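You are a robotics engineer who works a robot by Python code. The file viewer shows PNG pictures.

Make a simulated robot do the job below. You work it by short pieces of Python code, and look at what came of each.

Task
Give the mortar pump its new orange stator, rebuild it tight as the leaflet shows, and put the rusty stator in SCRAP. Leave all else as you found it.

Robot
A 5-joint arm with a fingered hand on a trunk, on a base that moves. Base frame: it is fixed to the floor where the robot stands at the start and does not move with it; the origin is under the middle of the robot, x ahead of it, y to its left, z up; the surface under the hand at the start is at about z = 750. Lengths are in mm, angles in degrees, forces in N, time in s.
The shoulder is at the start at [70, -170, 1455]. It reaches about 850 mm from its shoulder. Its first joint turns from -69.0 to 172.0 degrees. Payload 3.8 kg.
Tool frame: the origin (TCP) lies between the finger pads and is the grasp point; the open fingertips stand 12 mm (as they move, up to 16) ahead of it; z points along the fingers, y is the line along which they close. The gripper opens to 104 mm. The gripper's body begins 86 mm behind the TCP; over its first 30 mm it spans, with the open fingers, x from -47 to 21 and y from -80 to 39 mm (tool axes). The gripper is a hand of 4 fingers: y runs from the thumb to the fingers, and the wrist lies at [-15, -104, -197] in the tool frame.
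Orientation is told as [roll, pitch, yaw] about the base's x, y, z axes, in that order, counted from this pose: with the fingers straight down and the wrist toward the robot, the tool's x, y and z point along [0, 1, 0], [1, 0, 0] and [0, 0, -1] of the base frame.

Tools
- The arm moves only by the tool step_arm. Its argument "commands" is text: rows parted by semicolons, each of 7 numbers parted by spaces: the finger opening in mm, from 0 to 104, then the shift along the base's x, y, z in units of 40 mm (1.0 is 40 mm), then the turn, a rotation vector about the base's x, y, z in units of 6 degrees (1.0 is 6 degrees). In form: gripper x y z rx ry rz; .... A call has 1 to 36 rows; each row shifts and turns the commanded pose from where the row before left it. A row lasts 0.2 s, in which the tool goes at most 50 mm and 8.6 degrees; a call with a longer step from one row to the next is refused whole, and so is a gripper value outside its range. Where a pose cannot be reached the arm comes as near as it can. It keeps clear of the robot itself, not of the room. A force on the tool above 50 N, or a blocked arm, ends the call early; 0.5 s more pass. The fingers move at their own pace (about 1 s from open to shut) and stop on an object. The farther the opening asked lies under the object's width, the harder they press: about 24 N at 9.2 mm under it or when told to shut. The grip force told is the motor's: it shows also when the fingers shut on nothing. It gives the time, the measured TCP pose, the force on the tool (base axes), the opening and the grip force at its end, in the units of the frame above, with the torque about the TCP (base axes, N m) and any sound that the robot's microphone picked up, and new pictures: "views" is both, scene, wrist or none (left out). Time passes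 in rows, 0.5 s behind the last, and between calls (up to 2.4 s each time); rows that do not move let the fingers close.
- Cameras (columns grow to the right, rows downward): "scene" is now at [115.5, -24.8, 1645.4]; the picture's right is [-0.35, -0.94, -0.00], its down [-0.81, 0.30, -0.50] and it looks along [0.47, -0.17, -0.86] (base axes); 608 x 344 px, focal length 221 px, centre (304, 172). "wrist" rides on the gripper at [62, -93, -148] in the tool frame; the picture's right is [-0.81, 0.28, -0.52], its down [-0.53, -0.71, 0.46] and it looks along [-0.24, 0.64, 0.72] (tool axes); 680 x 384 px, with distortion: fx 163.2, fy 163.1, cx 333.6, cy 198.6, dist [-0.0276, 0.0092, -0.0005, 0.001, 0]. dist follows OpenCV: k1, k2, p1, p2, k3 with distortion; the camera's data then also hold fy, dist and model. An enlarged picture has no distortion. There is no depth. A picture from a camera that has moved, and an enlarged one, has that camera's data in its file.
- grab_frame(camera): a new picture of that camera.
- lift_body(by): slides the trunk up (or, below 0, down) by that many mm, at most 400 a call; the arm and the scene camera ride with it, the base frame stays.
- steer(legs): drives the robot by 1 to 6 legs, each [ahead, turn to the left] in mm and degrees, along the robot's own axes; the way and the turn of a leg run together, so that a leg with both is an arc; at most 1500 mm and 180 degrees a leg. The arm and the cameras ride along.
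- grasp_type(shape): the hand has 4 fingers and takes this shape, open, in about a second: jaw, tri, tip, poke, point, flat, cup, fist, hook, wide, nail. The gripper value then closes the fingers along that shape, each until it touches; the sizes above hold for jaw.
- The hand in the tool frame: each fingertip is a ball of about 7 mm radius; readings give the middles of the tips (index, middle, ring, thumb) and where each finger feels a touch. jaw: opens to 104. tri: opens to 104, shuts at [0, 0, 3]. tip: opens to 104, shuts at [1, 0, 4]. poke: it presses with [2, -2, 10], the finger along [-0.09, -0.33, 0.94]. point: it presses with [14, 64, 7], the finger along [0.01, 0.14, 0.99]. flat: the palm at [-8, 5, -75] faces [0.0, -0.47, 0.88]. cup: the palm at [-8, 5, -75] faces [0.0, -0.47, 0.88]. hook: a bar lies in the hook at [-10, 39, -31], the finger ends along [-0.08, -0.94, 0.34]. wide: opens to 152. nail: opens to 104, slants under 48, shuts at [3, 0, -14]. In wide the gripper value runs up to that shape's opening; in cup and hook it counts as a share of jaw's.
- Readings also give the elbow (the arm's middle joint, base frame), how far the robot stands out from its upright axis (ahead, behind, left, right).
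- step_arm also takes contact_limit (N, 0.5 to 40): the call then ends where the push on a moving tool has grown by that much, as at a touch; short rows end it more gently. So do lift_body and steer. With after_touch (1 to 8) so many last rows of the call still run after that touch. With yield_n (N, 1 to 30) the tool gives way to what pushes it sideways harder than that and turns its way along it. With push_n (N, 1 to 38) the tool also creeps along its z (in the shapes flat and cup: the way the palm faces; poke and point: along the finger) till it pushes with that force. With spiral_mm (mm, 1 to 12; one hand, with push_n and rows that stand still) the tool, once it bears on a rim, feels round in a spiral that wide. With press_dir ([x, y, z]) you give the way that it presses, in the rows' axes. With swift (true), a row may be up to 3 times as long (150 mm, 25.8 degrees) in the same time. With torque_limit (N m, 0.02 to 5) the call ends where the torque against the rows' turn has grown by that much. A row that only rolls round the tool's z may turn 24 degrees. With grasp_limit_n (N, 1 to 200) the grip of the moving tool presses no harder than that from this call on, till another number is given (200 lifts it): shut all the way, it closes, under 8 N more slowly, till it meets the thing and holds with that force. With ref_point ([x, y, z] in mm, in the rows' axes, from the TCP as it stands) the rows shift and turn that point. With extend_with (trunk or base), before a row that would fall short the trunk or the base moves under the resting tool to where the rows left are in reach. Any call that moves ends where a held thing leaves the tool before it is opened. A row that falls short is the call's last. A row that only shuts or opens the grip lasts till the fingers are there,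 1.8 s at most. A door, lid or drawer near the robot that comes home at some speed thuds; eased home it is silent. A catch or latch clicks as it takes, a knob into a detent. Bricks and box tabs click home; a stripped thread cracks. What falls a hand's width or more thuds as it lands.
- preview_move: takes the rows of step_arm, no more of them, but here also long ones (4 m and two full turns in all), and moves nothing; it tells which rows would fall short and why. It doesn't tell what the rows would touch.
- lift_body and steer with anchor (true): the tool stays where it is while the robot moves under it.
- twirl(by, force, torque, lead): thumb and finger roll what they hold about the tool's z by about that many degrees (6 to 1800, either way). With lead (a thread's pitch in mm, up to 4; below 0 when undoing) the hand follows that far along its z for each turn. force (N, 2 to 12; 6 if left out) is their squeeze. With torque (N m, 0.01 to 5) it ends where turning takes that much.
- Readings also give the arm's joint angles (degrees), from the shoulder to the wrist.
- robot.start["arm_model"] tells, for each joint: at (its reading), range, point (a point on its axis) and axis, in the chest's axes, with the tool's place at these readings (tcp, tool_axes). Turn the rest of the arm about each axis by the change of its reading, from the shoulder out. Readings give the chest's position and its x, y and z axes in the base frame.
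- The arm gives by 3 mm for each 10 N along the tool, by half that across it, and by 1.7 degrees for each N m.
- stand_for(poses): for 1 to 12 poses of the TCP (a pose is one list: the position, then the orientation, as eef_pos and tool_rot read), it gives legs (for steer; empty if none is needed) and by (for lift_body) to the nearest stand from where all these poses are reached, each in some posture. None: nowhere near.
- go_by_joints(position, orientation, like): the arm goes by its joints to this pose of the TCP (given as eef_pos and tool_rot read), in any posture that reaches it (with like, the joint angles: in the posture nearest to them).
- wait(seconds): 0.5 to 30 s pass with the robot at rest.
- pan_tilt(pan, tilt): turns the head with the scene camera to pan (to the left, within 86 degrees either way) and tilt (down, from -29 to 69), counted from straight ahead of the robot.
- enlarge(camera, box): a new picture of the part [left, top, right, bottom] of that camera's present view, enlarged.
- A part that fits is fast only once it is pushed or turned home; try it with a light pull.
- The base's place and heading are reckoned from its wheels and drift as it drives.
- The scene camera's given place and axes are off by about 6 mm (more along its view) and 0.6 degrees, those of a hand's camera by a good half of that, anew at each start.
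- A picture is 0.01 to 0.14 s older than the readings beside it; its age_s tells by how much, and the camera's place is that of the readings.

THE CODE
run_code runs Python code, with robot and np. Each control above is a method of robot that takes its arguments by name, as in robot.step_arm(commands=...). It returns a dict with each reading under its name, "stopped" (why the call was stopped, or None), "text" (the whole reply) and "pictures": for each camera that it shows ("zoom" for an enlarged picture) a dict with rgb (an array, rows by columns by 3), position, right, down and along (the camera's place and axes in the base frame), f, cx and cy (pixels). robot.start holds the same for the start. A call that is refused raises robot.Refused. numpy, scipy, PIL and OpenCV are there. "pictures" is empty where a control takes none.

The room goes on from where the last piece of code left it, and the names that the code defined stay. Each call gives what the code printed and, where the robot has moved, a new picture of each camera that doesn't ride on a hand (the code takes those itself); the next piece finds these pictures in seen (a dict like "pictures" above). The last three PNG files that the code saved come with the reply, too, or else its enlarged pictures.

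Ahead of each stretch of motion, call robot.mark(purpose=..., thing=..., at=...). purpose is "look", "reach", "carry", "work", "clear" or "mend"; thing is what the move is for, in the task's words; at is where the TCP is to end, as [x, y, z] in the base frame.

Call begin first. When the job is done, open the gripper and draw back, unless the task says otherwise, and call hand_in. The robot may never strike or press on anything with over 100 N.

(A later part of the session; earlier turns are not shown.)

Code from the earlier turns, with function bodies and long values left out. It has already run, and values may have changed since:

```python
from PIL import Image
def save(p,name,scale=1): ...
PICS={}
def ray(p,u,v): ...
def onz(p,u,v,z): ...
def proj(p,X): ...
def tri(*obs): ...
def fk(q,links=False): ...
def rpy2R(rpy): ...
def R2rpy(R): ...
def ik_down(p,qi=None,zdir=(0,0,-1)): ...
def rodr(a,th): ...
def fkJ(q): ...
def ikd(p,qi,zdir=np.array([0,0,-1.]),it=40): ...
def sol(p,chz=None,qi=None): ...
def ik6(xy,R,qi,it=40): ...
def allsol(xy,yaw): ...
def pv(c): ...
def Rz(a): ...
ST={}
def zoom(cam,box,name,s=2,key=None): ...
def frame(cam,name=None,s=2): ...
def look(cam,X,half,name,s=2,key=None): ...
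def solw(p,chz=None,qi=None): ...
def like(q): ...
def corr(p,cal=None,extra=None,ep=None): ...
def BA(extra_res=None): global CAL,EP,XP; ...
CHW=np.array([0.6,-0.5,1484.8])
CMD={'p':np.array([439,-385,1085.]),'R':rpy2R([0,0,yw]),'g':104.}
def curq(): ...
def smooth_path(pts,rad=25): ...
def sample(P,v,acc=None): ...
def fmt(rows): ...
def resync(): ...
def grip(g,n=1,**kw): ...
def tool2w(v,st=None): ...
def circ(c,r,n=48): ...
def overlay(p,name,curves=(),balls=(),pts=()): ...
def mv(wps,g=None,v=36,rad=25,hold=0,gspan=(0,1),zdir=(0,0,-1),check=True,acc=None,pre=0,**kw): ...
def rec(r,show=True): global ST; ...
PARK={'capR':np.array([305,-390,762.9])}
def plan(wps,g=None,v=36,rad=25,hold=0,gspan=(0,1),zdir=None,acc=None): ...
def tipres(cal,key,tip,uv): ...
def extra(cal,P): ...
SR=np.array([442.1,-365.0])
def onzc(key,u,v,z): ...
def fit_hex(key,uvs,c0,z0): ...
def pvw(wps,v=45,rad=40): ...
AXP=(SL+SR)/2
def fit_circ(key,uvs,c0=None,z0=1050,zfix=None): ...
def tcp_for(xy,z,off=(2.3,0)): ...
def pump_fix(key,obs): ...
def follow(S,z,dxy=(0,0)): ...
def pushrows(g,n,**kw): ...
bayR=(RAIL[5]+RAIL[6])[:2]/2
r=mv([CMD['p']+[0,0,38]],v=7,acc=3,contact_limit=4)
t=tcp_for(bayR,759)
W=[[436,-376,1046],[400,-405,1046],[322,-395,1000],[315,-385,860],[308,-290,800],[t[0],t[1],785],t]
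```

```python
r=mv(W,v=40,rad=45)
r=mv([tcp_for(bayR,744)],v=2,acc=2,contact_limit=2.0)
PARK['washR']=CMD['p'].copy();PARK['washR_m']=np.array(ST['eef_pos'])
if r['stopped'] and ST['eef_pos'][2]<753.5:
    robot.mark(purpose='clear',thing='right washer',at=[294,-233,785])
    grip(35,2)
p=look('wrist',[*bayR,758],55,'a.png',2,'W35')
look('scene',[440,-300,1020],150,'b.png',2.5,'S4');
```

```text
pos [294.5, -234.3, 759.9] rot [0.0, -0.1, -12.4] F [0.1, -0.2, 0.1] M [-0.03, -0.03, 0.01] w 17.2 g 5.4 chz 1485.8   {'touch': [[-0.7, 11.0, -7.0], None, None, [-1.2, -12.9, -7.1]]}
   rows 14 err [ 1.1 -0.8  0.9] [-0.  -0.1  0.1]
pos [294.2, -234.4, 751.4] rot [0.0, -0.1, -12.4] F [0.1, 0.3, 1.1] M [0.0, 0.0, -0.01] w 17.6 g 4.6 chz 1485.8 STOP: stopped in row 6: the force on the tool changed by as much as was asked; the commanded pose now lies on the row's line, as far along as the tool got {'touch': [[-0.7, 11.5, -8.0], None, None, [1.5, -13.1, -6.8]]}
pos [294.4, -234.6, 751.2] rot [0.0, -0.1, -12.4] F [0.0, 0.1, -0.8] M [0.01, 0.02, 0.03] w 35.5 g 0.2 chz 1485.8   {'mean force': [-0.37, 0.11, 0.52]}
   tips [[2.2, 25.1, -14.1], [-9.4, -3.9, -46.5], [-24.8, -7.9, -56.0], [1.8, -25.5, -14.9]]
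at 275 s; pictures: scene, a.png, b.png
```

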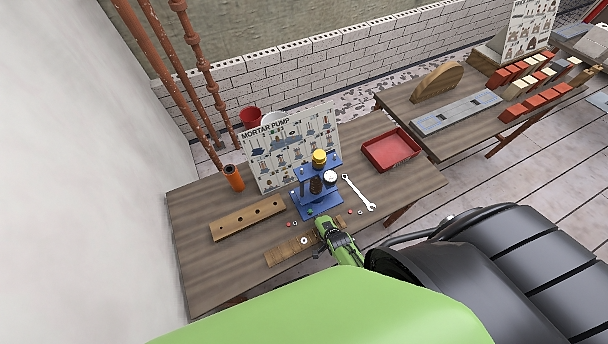

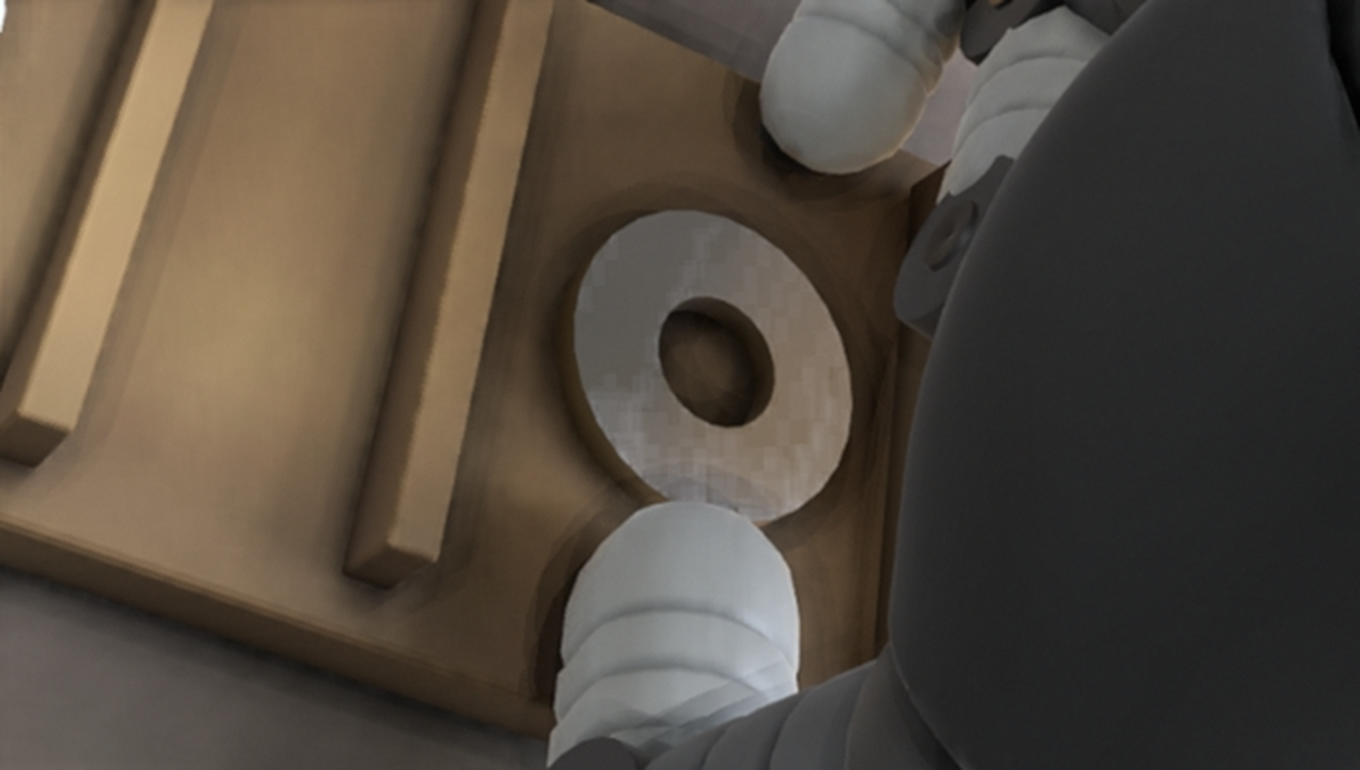

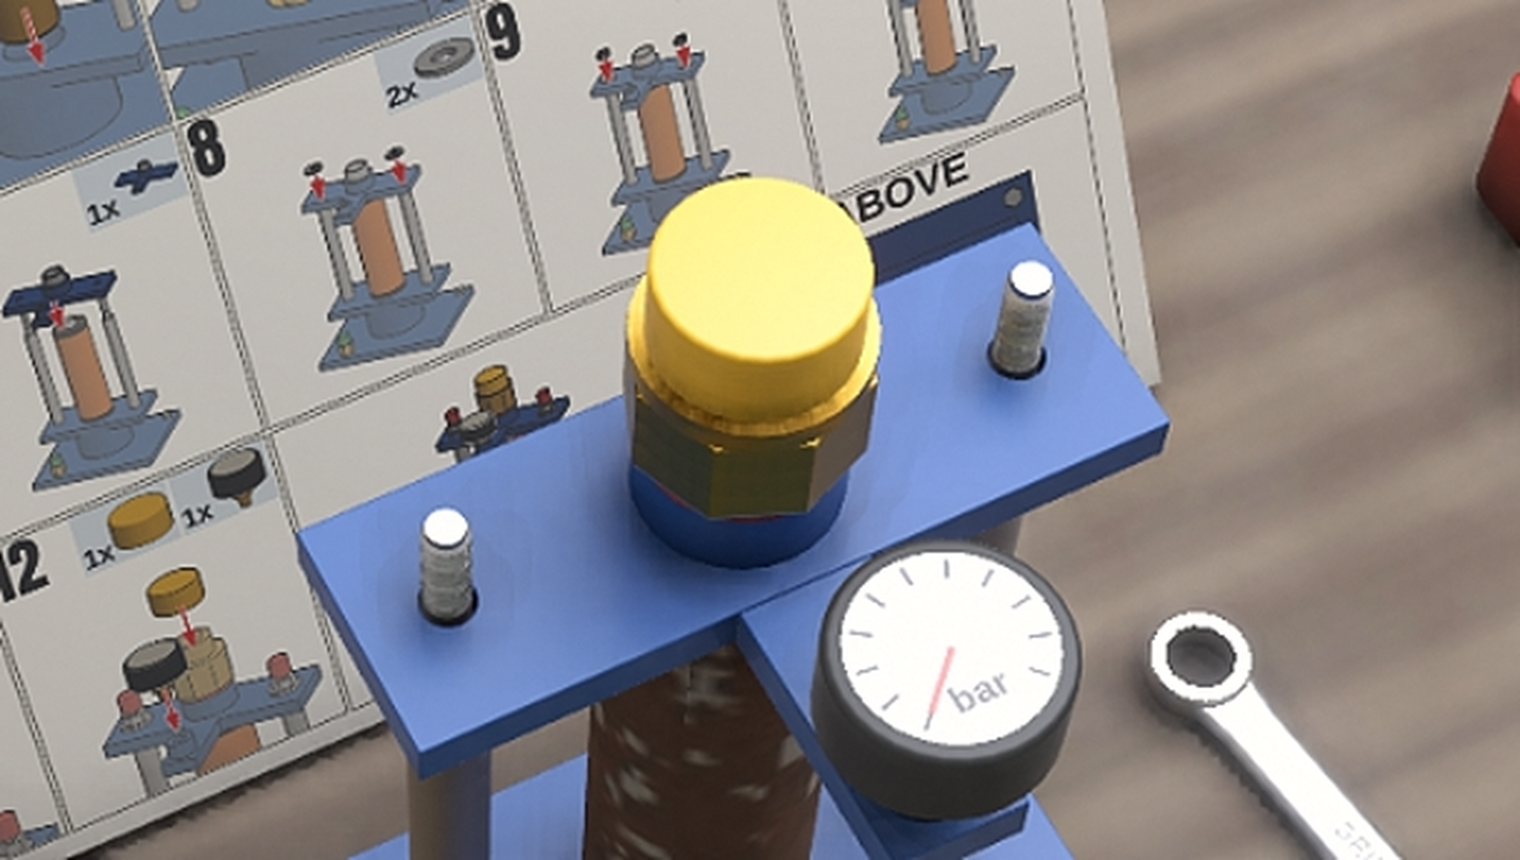

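```python
robot.mark(purpose='reach',thing='top flange',at=[446,-300,1041])
W=[[295,-234,785],[310,-290,802],[318,-385,865],[330,-395,1060],[400,-340,1126],[446,-300.2,1126]]
print(pvw(W,44,45))
r=mv(W,v=44,rad=45)
r=rec(robot.grasp_type(shape='tri'));print(r['fingertips']);CMD['g']=104
r=grip(56,3);print(r['text'])
p=look('wrist',[440,-300,1075],110,'a.png',2.5,'W36')
look('scene',[440,-300,1075],150,'b.png',2.5,'S5');
```

```text
ok
pos [448.2, -300.9, 1126.9] rot [-0.2, 0.2, -24.7] F [0.5, 0.5, 0.6] M [0.0, -0.01, -0.07] w 35.5 g 0.0 chz 1485.8   
   rows 15 err [ 2.2 -0.7  0.9] [-0.2  0.2  0.2]
pos [448.0, -300.8, 1126.8] rot [-0.1, 0.1, -24.8] F [-0.1, 0.4, -0.1] M [0.01, 0.01, -0.01] w 94.0 g 0.1 chz 1485.8   
[[7.5, 55.9, 3.8], [-8.7, 52.7, 4.8], [-25.2, -7.2, -55.5], [1.1, -58.0, 2.1]]
pos [448.0, -300.8, 1126.8] rot [-0.1, 0.1, -24.8] F [-0.9, -0.4, -0.5] M [-0.02, 0.0, 0.01] w 56.2 g 0.0 chz 1485.8   {'mean force': [0.04, -0.03, -0.09]}
   tips [[8.3, 35.0, 4.0], [-8.7, 34.5, 3.8], [-25.2, -7.2, -55.5], [0.4, -36.0, 2.9]]
time_s: 281.5
eef_pos: [448.0, -300.8, 1126.8]
tool_rot: [-0.1, 0.1, -24.8]
wrist_force: [-0.9, -0.4, -0.5]
mean force: [0.04, -0.03, -0.09]
moment: [-0.02, 0.0, 0.01]
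width: 56.2
grip_force: 0.0
shape: tri
fingertips: [[8.3, 35.0, 4.0], [-8.7, 34.5, 3.8], [-25.2, -7.2, -55.5], [0.4, -36.0, 2.9]]
joint angles: [9.8, 10.0, 0.0, 121.8, 0.0, -95.9, 16.5]
elbow: [111.8, -252.7, 1162.5]
joints allow a turn about the tool's z of: [0.0, 0.0]
trunk travel left (down, up): [-937.0, 3.0]
robot x, y, heading: [0.4, -2.1, -10.1]
stands out: [558.0, 272.0, 309.0, 309.0]
chest position: [-0.7, -0.8, 1485.8]
chest axes: [[0.9851, -0.1718, 0.0], [0.1718, 0.9851, 0.0002], [0.0, -0.0002, 1.0]]
head pan, tilt: [-20.4, 59.9]
at 282 s; pictures: scene, a.png, b.png
```

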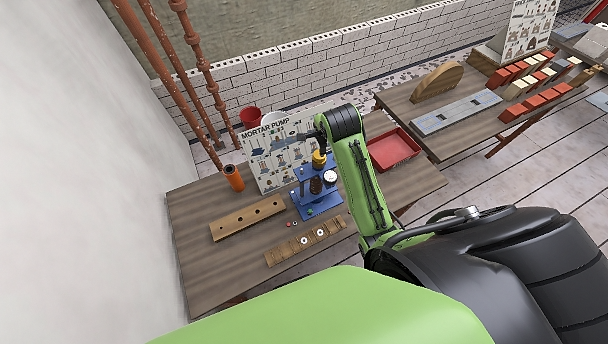

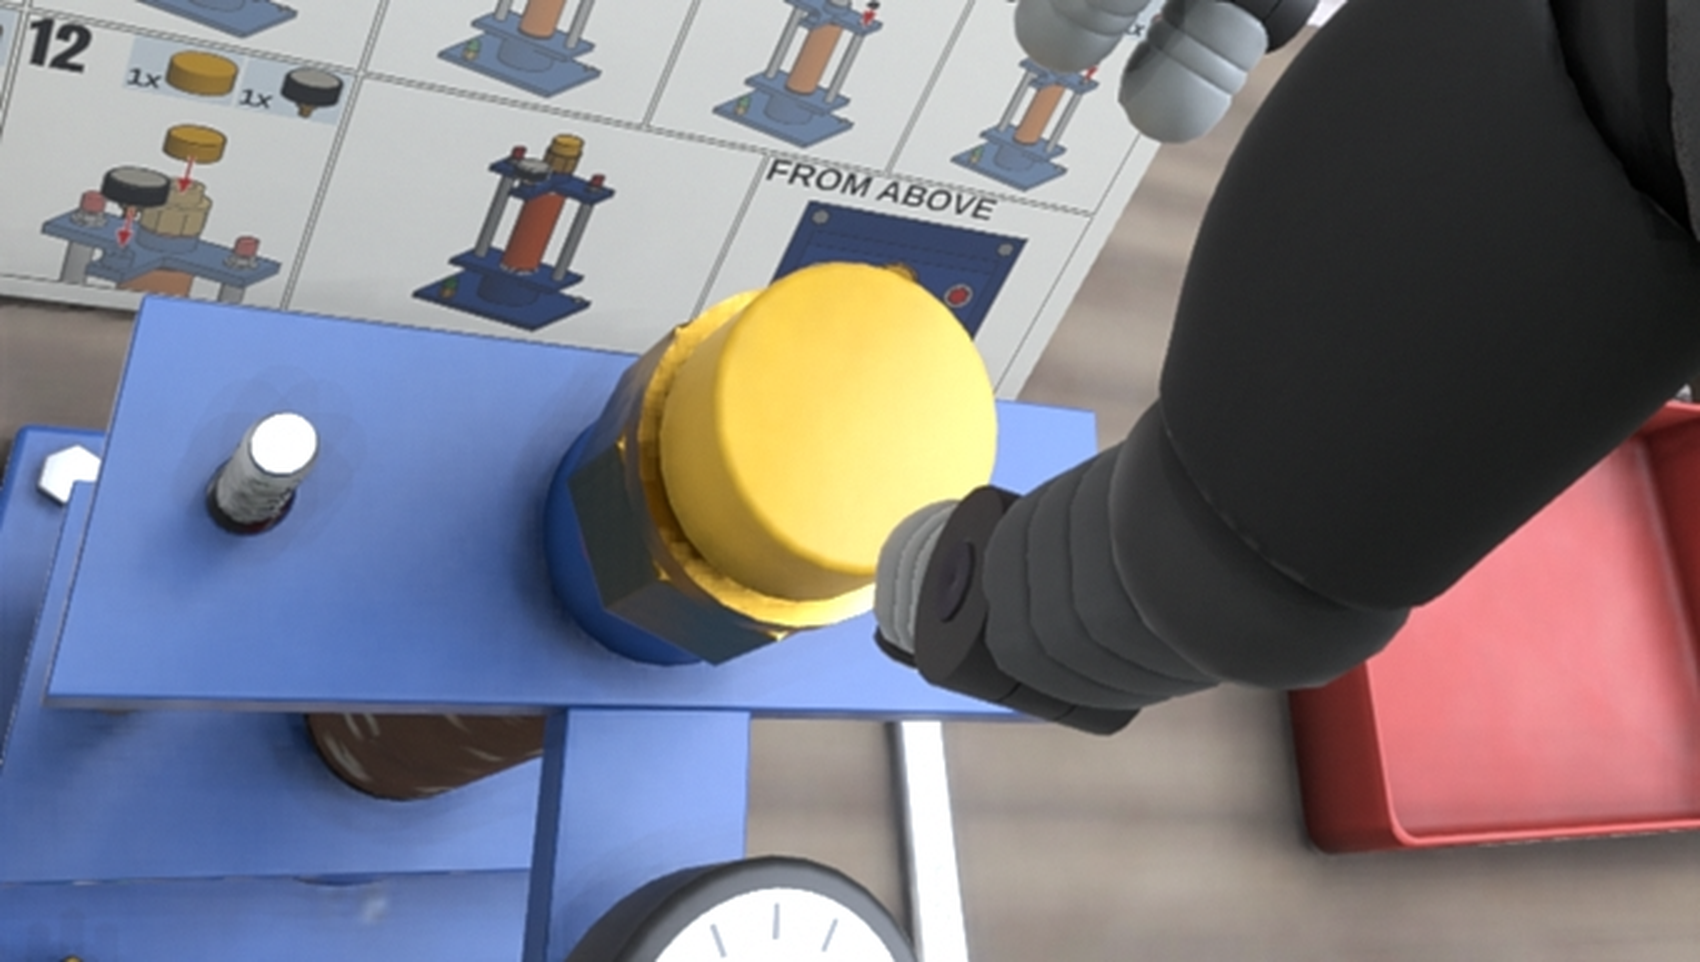

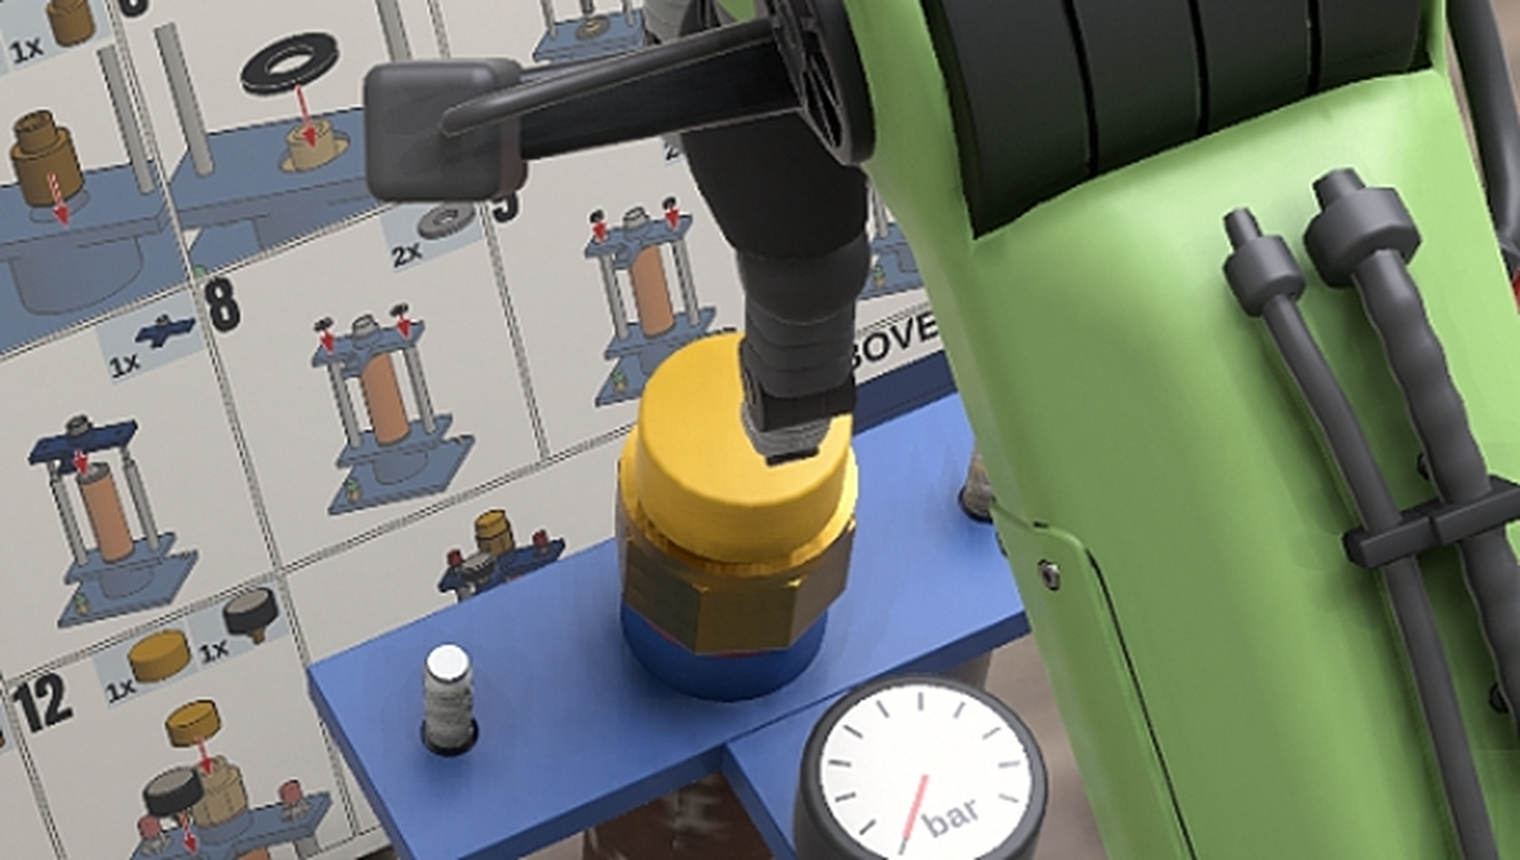

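```python
def ray_tool(key,u,v):
    p=PICS[key];o,d=ray(corr(p),u,v);R=rpy2R(p['rot']);return R.T@(o-p['tcp']),R.T@d
def on_tool(key,u,v,ax,val):
    o,d=ray_tool(key,u,v);return o+d*(val-o[ax])/d[ax]
for n,uv,x in [('hub',(956,580),10),('hub outer',(925,680),10),('hub outer far',(1112,735),-10),('nail corner',(878,635),5)]: print(n,on_tool('W36',*uv,0,x))
st=dict(ST);st['eef_pos']=[446,-300.2,1041];R=rpy2R(ST['tool_rot']);print('gauge in tool',R.T@(np.array([371,-296,1053])-st['eef_pos']))
print(fit_circ('W2',[(850,762),(1000,870),(1014,940),(700,840),(640,915),(770,788),(940,790)],zfix=1051))
```

```text
hub [ 10.  -44.6 -21.8]
hub outer [ 10.  -53.1 -22.2]
hub outer far [-10.  -48.9 -18.3]
nail corner [  5.  -42.9   4.2]
gauge in tool [-27.7 -69.9 -11.8]
(array([  24.8,  370.6, -295.3]), np.float64(0.28))
at 282 s; pictures: none, as the robot has not moved
```

```python
def body(by,**kw):
    z0=ST['chest position'][2];t0=ST['eef_pos'][2]
    r=rec(robot.lift_body(by=float(by),**kw))
    d=by if not r['stopped'] else r['eef_pos'][2]-t0
    CHW[2]+=d;CMD['p'][2]+=d
    print('   chest model',CHW[2].round(1),'travel',r['trunk travel left (down, up)'],'err',np.array(r['eef_pos'])-CMD['p']);return r
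r=mv([[444.8,-299.8,1126]],g=53,v=3,acc=3,gspan=None)
r=body(-83,contact_limit=4)
p=look('wrist',[446,-300,1040],90,'a.png',2.5,'W37')
```

```text
pos [446.2, -299.4, 1127.5] rot [-0.1, 0.1, -24.8] F [-0.9, 0.8, -0.8] M [0.01, -0.03, 0.0] w 52.5 g 0.0 chz 1485.8   
   rows 1 err [1.4 0.4 1.5] [-0.1  0.1  0.1]
pos [445.3, -299.5, 1044.3] rot [0.0, 0.1, -24.9] F [0.6, -0.7, -0.6] M [0.01, -0.01, 0.01] w 52.4 g 0.1 chz 1404.7   
   chest model 1401.8 travel [-854.0, 86.0] err [0.5 0.3 1.3]
at 288 s; pictures: scene, a.png
```

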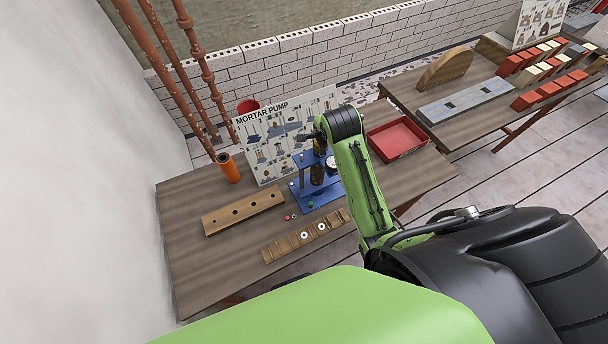

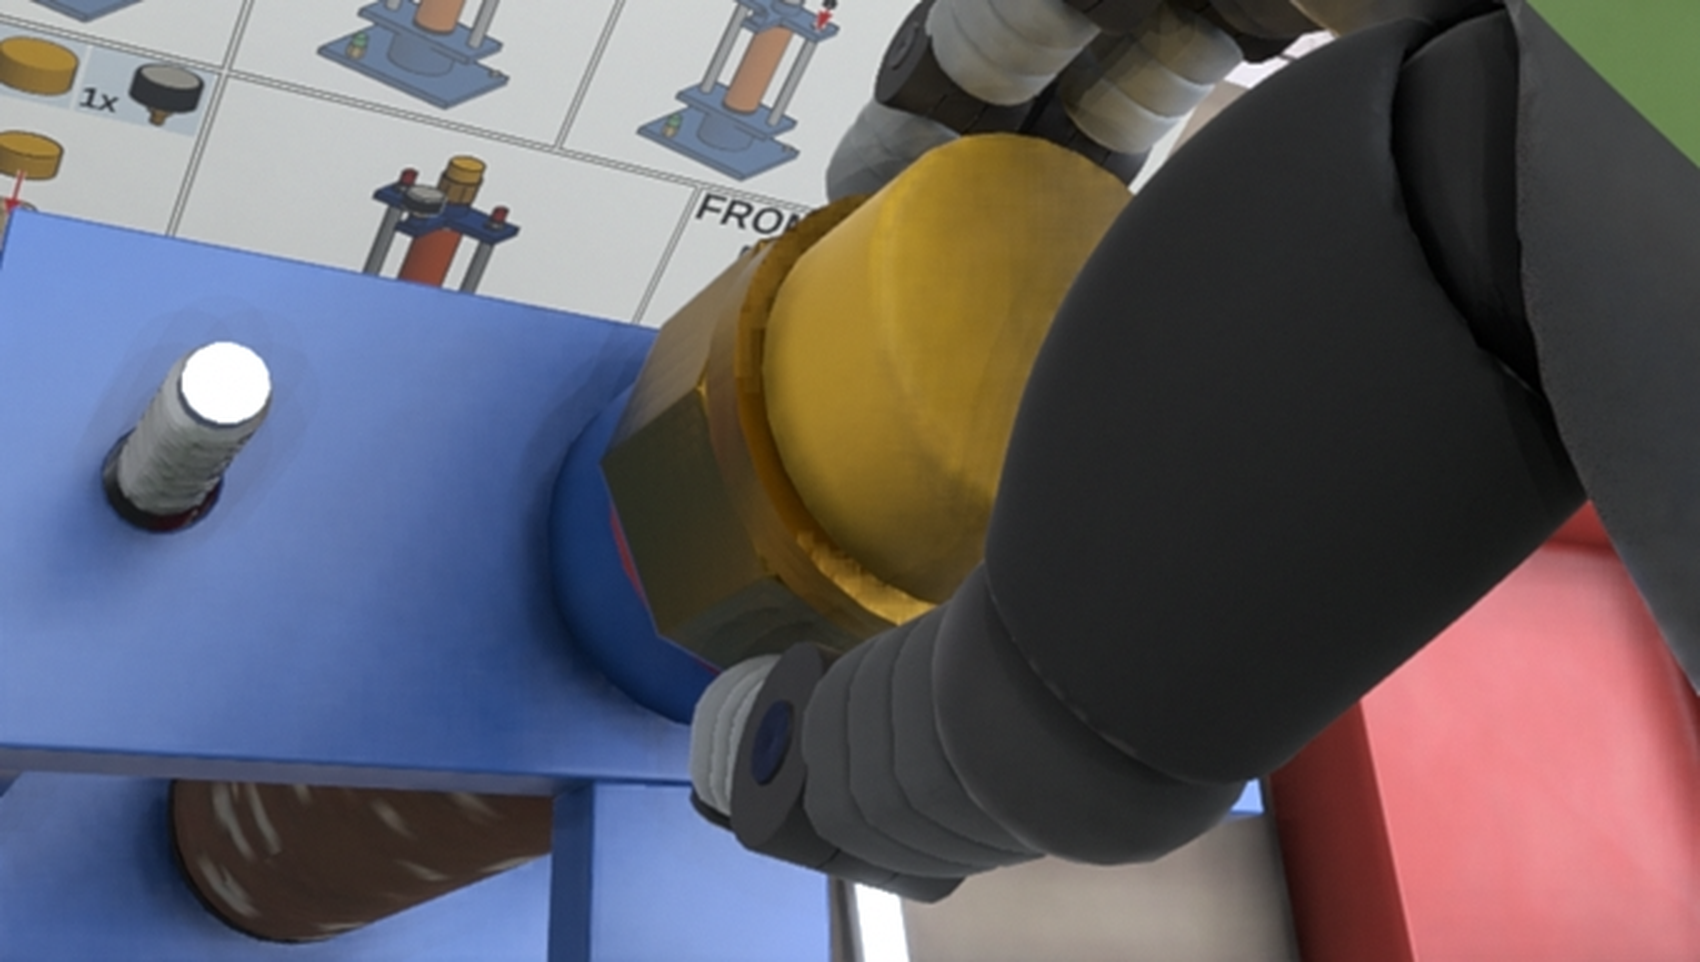

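```python
r=grip(0,3,grasp_limit_n=200)
FL_GRIP=dict(ST);FL_CMD=(CMD['p'].copy(),CMD['R'].copy(),CHW.copy())
p=look('wrist',[446,-285,1030],130,'a.png',2.5,'W38')
robot.mark(purpose='carry',thing='top flange',at=[305,-622,800])
r=body(10,contact_limit=25)
r=rec(robot.wait(seconds=0.5));print(r['fingertips'])
p=look('wrist',[446,-285,1040],130,'b.png',2.5,'W39')
```

```text
pos [445.0, -299.4, 1043.9] rot [-0.1, 0.1, -24.8] F [0.4, -0.4, 0.0] M [0.02, -0.01, -0.03] w 37.7 g 24.0 chz 1404.7   {'mean force': [-0.24, -0.06, 0.22], 'touch': [[8.4, 22.8, 3.9], [-6.7, 22.4, 4.4], None, [0.1, -25.0, 3.0]]}
   tips [[9.3, 27.0, 4.0], [-9.0, 27.0, 5.1], [-25.0, -7.2, -60.7], [0.4, -28.8, 3.7]]
pos [447.0, -302.2, 1047.8] rot [-0.1, 0.2, -24.8] F [-1.2, 0.3, -16.6] M [-0.03, -0.1, 0.07] w 35.6 g 23.4 chz 1410.0   {'touch': [[8.0, 23.4, 4.3], [-7.2, 22.5, 3.6], None, [0.9, -24.7, 3.0]]}
   chest model 1411.8 travel [-864.0, 76.0] err [ 2.2 -2.4 -5.2]
pos [447.2, -302.2, 1048.2] rot [-0.1, 0.1, -24.8] F [-2.2, 0.3, -16.1] M [-0.04, -0.07, 0.03] w 35.5 g 23.9 chz 1410.1   {'mean force': [-1.57, 0.34, -16.22], 'touch': [[8.0, 22.9, 4.8], [-6.3, 21.7, 4.2], None, [0.1, -24.9, 3.5]]}
[[9.3, 27.0, 4.0], [-9.6, 25.9, 3.5], [-24.8, -4.8, -64.6], [0.3, -30.1, 3.3]]
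at 291 s; pictures: scene, a.png, b.png
```

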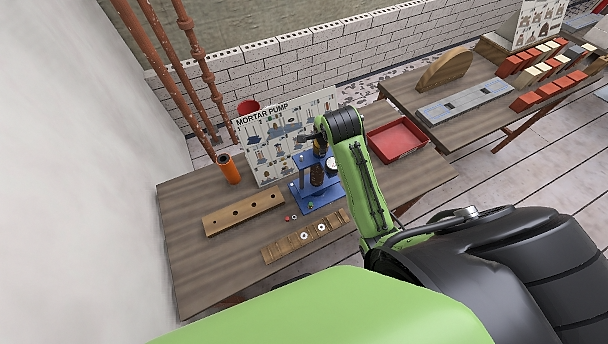

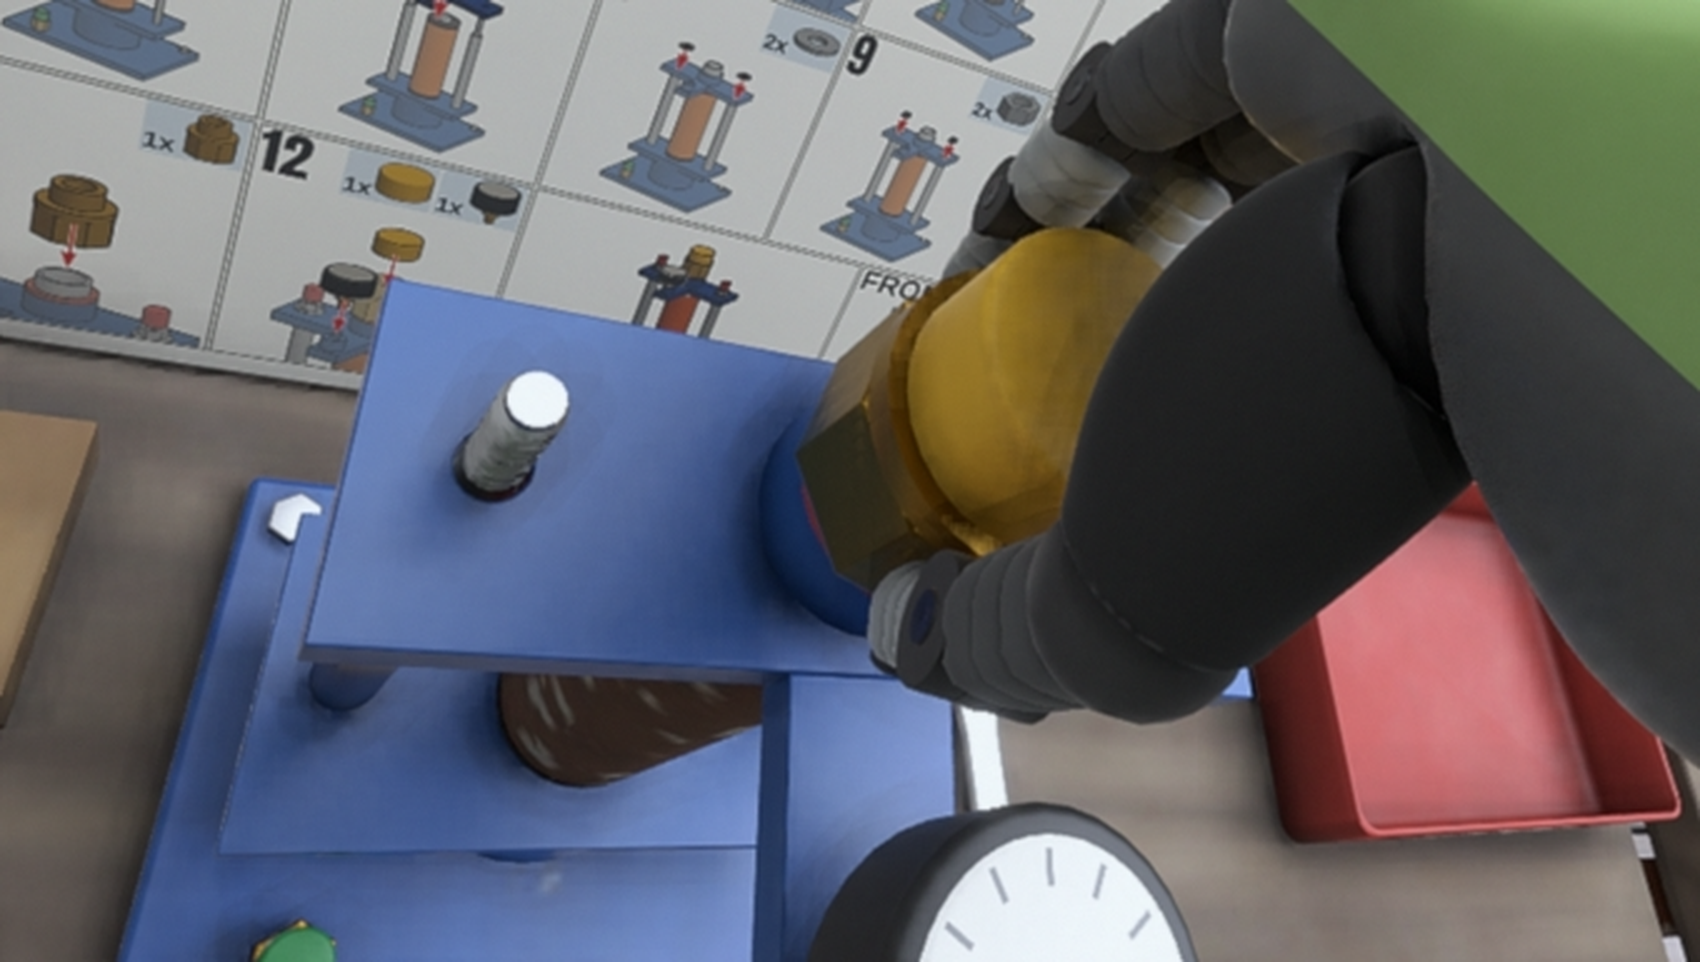

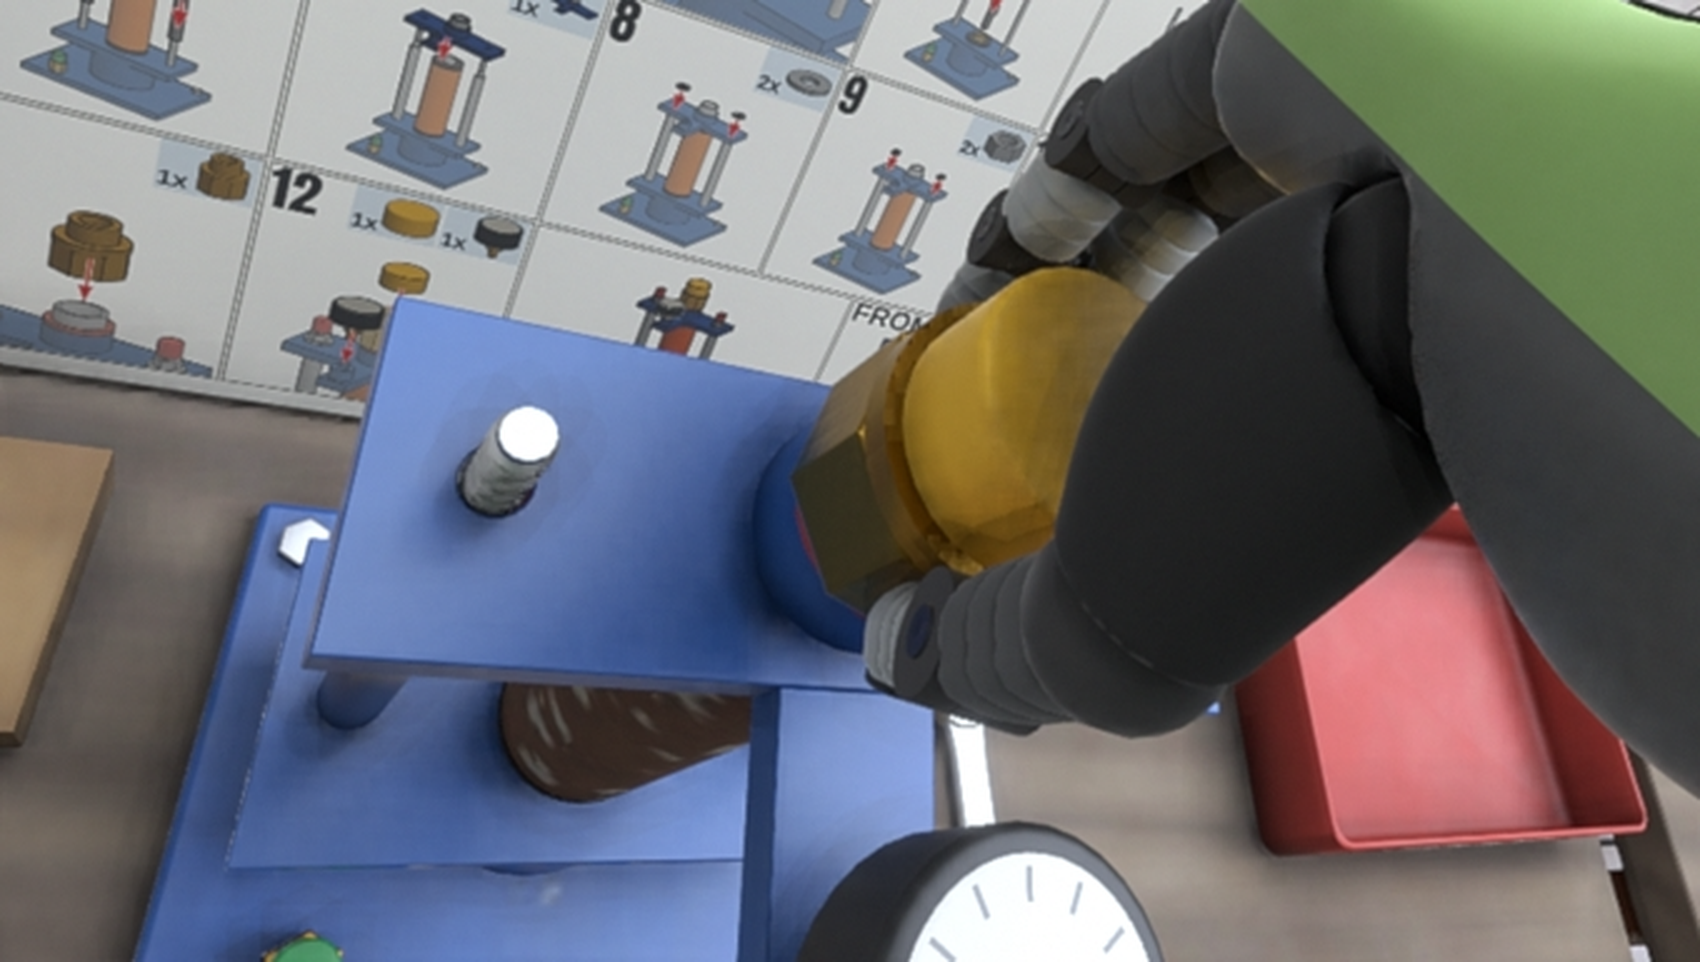

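```python
r=mv([CMD['p']+[-1.3,1.8,0]],v=3,acc=3)
r=body(52,contact_limit=10)
r=rec(robot.wait(seconds=0.5));print(r['fingertips'])
p=look('wrist',[446,-285,1070],130,'a.png',2.5,'W40')
look('scene',[440,-300,1020],150,'b.png',2.5,'S6');
```

```text
pos [446.4, -301.0, 1048.3] rot [0.1, 0.0, -24.8] F [-0.4, -2.3, -15.3] M [-0.06, -0.17, 0.01] w 35.5 g 24.1 chz 1410.1   {'touch': [[7.4, 23.2, 4.5], [-7.2, 22.7, 3.8], None, [1.4, -24.9, 3.0]]}
   rows 1 err [ 2.9 -3.  -4.7] [ 0.1  0.  -0.3]
pos [445.1, -300.3, 1103.7] rot [0.0, 0.0, -24.8] F [0.2, -0.4, -14.4] M [-0.06, -0.2, 0.02] w 35.3 g 24.0 chz 1461.6   {'touch': [[8.6, 23.4, 4.7], [-7.1, 22.3, 3.6], None, [0.9, -25.2, 2.7]]}
   chest model 1463.8 travel [-916.0, 24.0] err [ 1.6 -2.3 -1.3]
pos [445.2, -300.1, 1103.8] rot [0.1, 0.0, -24.8] F [0.8, -0.5, -15.6] M [-0.03, -0.18, -0.02] w 35.3 g 23.5 chz 1461.6   {'mean force': [-0.14, -0.25, -15.45], 'touch': [[7.4, 22.6, 4.7], [-6.7, 21.9, 3.8], None, [-0.3, -25.7, 3.2]]}
[[9.3, 27.0, 4.0], [-8.8, 26.3, 4.3], [-25.3, -3.7, -64.9], [0.3, -30.1, 3.3]]
at 296 s; pictures: scene, a.png, b.png
```

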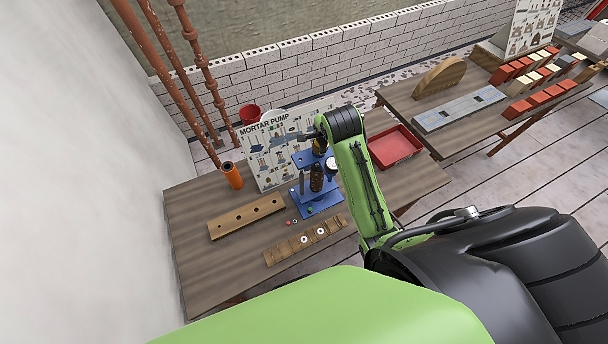

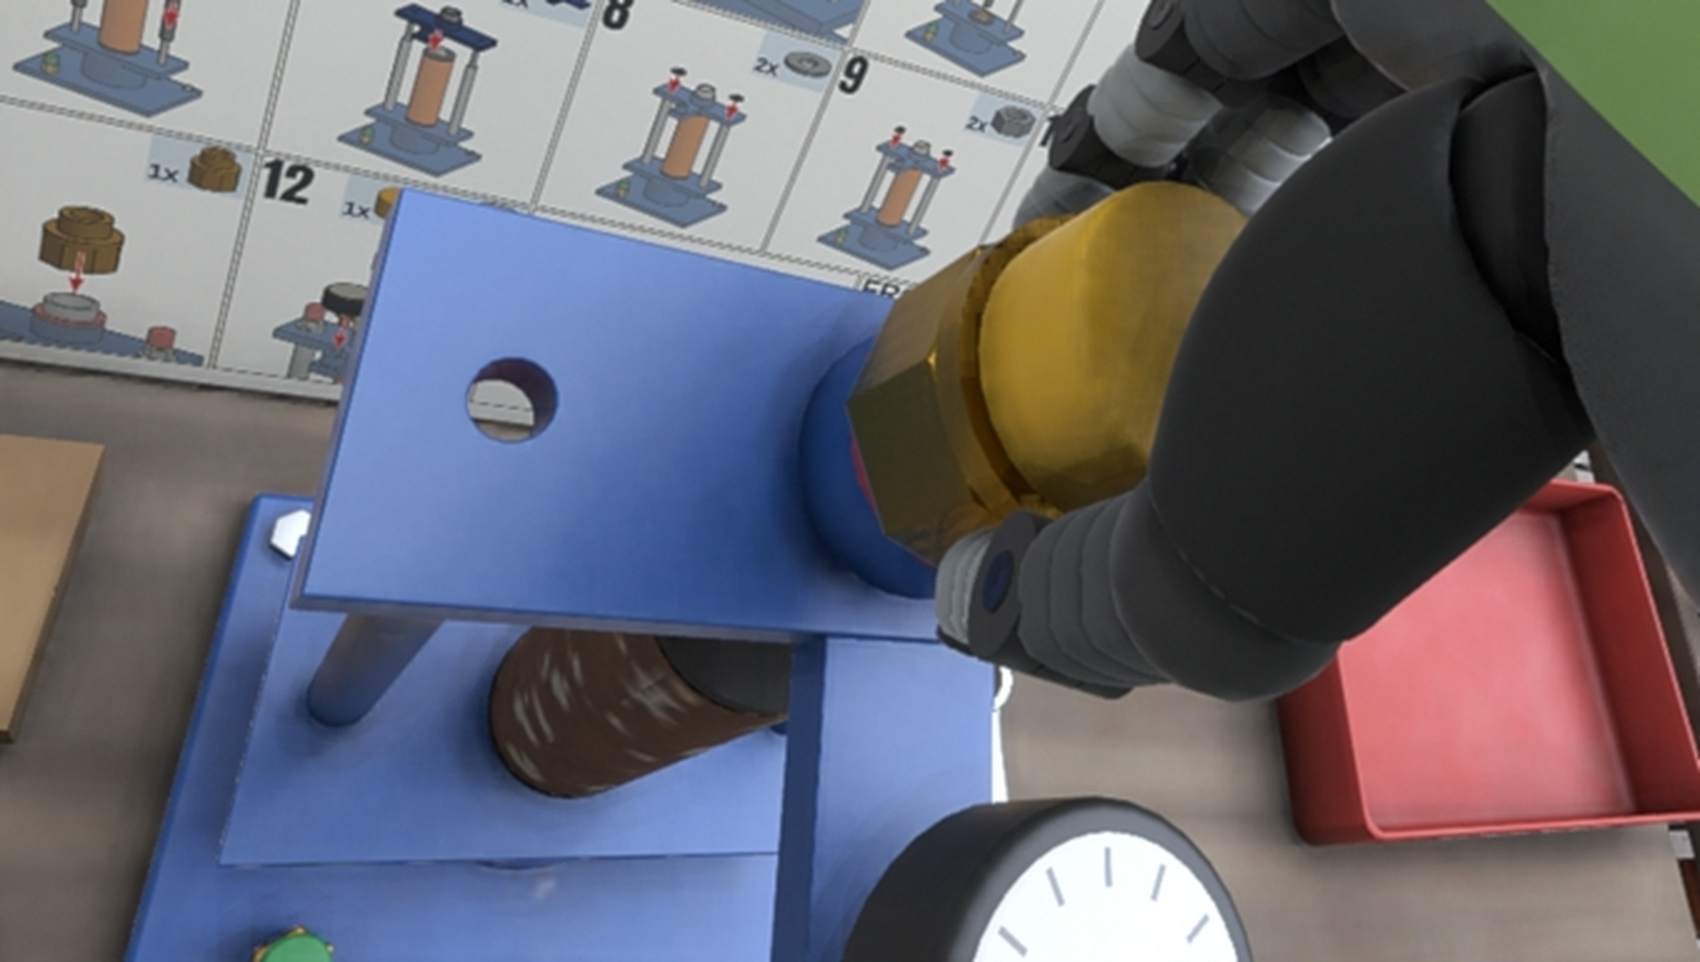

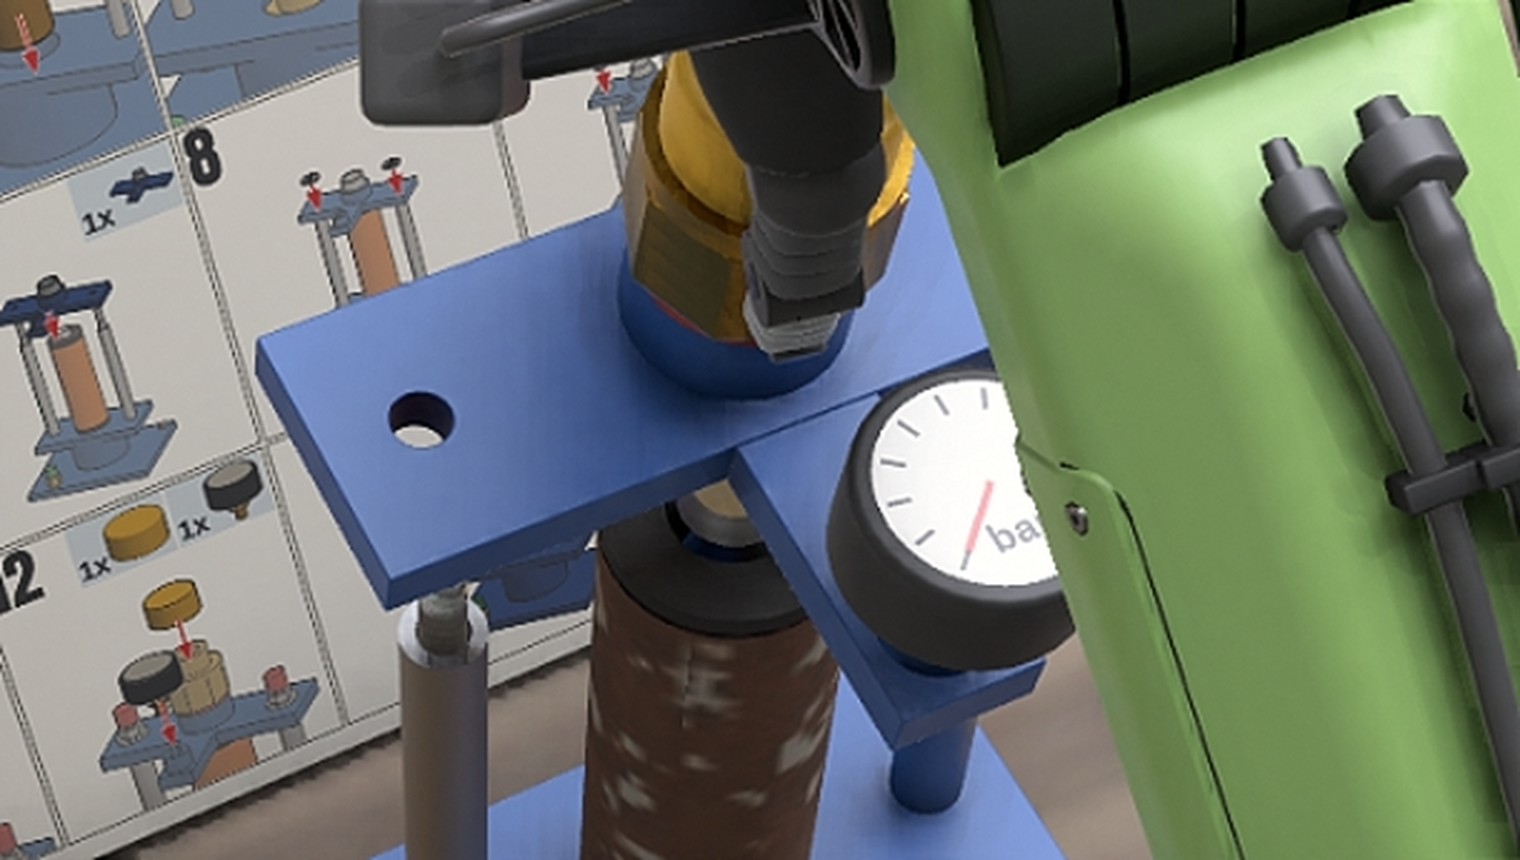

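```python
ux=np.array([np.cos(np.radians(-3.44)),np.sin(np.radians(-3.44)),0]);uy=np.array([-ux[1],ux[0],0])
c0=np.array([*AXP,993.7])
FLW=np.array([c0+a*ux+b*uy for a,b in [(27.7,85),(-27.7,85),(-27.7,15),(-100,15),(-100,-15),(-27.7,-15),(-27.7,-85),(27.7,-85)]])
Rg=rpy2R(FL_GRIP['tool_rot']);FLT=(FLW-np.array(FL_GRIP['eef_pos']))@Rg
W=[[440,-380,1105],[420,-520,1085],[340,-605,950],[305,-622,866]]
rows,poses=plan(W,v=30,rad=70,zdir=(0,0,-1))
print(pvw(W,30,70))
import PIL.ImageDraw as D
im=Image.new('RGB',(1000,700),'white');d=D.Draw(im)
T=lambda p:(float(-p[1]+50),float(750-p[0]))
for poly,col in [([(257,322),(179,-882),(680,-921),(797,287)],'brown'),([(380,-639),(541,-639),(530,-865),(368,-862)],'red'),([(367,-196),(355,-394),(505,-403),(517,-205)],'blue'),([(564,-91),(548,-432),(660,-440),(676,-99)],'gray'),([(470,-470),(252,-489),(259,-512),(455,-484)],'black')]:
    d.polygon([T(p) for p in poly],outline=col)
for p_,R_,g_ in poses:
    F=p_+FLT@R_.T; d.polygon([T(p) for p in F],outline='green' if F[0,2]>1035 else 'orange'); print(p_,R2rpy(R_)[2].round(1),F[0,2].round())
im.save('a.png');print(F)
```

```text
ok
[ 443.1 -307.5 1105. ] -26.7 1055.0
[ 442.3 -326.6 1105. ] -31.1 1055.0
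[ 440.9 -355.1 1104.8] -37.7 1055.0
[ 438.6 -383.6 1103.3] -44.3 1053.0
[ 435.4 -411.8 1100.4] -50.9 1050.0
[ 431.5 -439.8 1096.5] -57.5 1046.0
[ 427.1 -467.7 1091.7] -64.0 1042.0
[ 420.5 -494.  1082.9] -70.2 1033.0
[ 411.7 -517.7 1069.7] -75.8 1020.0
[ 400.9 -537.5 1052.4] -80.4 1002.0
[ 388.6 -553.4 1032. ] -84.0 982.0
[ 375.8 -567.  1010.4] -86.8 960.0
[ 363.  -580.6  988.8] -89.1 939.0
[ 350.3 -593.4  966.6] -90.6 917.0
[ 338.2 -603.6  942.8] -90.3 893.0
[ 326.7 -611.3  917.8] -88.2 868.0
[ 315.8 -616.8  891.9] -84.6 842.0
[ 308.6 -620.3  874.6] -82.1 825.0
[ 305. -622.  866.] -80.8 816.0
[[ 392.3 -603.9  815.9]
 [ 364.1 -556.2  815.8]
 [ 303.9 -591.8  815.8]
 [ 267.1 -529.6  815.6]
 [ 241.3 -544.8  815.6]
 [ 278.  -607.1  815.7]
 [ 217.8 -642.7  815.7]
 [ 245.9 -690.4  815.8]]
at 296 s; pictures: scene, a.png
```

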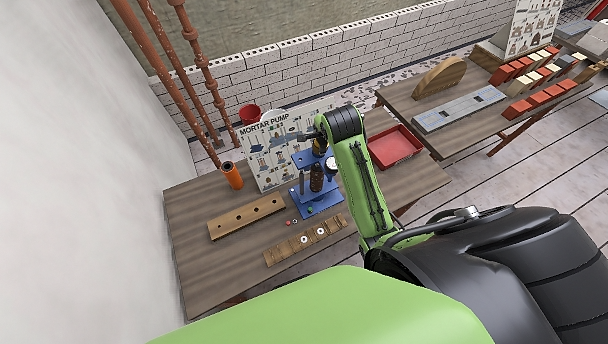

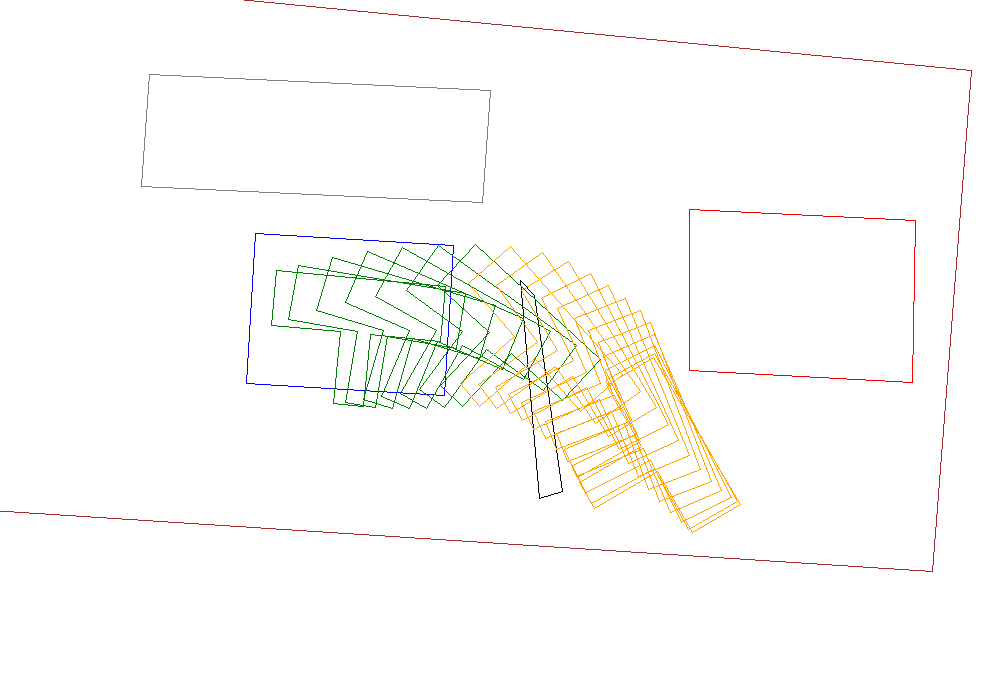

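```python
FL_UP=(CMD['p'].copy(),CMD['R'].copy(),CHW.copy())
r=mv(W,v=27,rad=70,acc=6)
p=look('scene',[305,-600,800],190,'a.png',2.5,'S7')
frame('wrist','b.png',2);
```

```text
pos [304.9, -624.7, 868.0] rot [-0.4, -0.2, -81.1] F [0.1, -0.9, -14.8] M [-0.18, -0.01, -0.03] w 35.3 g 23.9 chz 1462.1   {'touch': [[7.8, 22.4, 4.3], [-7.1, 22.6, 3.8], None, [0.8, -25.2, 2.8]]}
   rows 22 err [-0.1 -2.7  2. ] [-0.4 -0.2 -0.3]
at 301 s; pictures: scene, a.png, b.png
```

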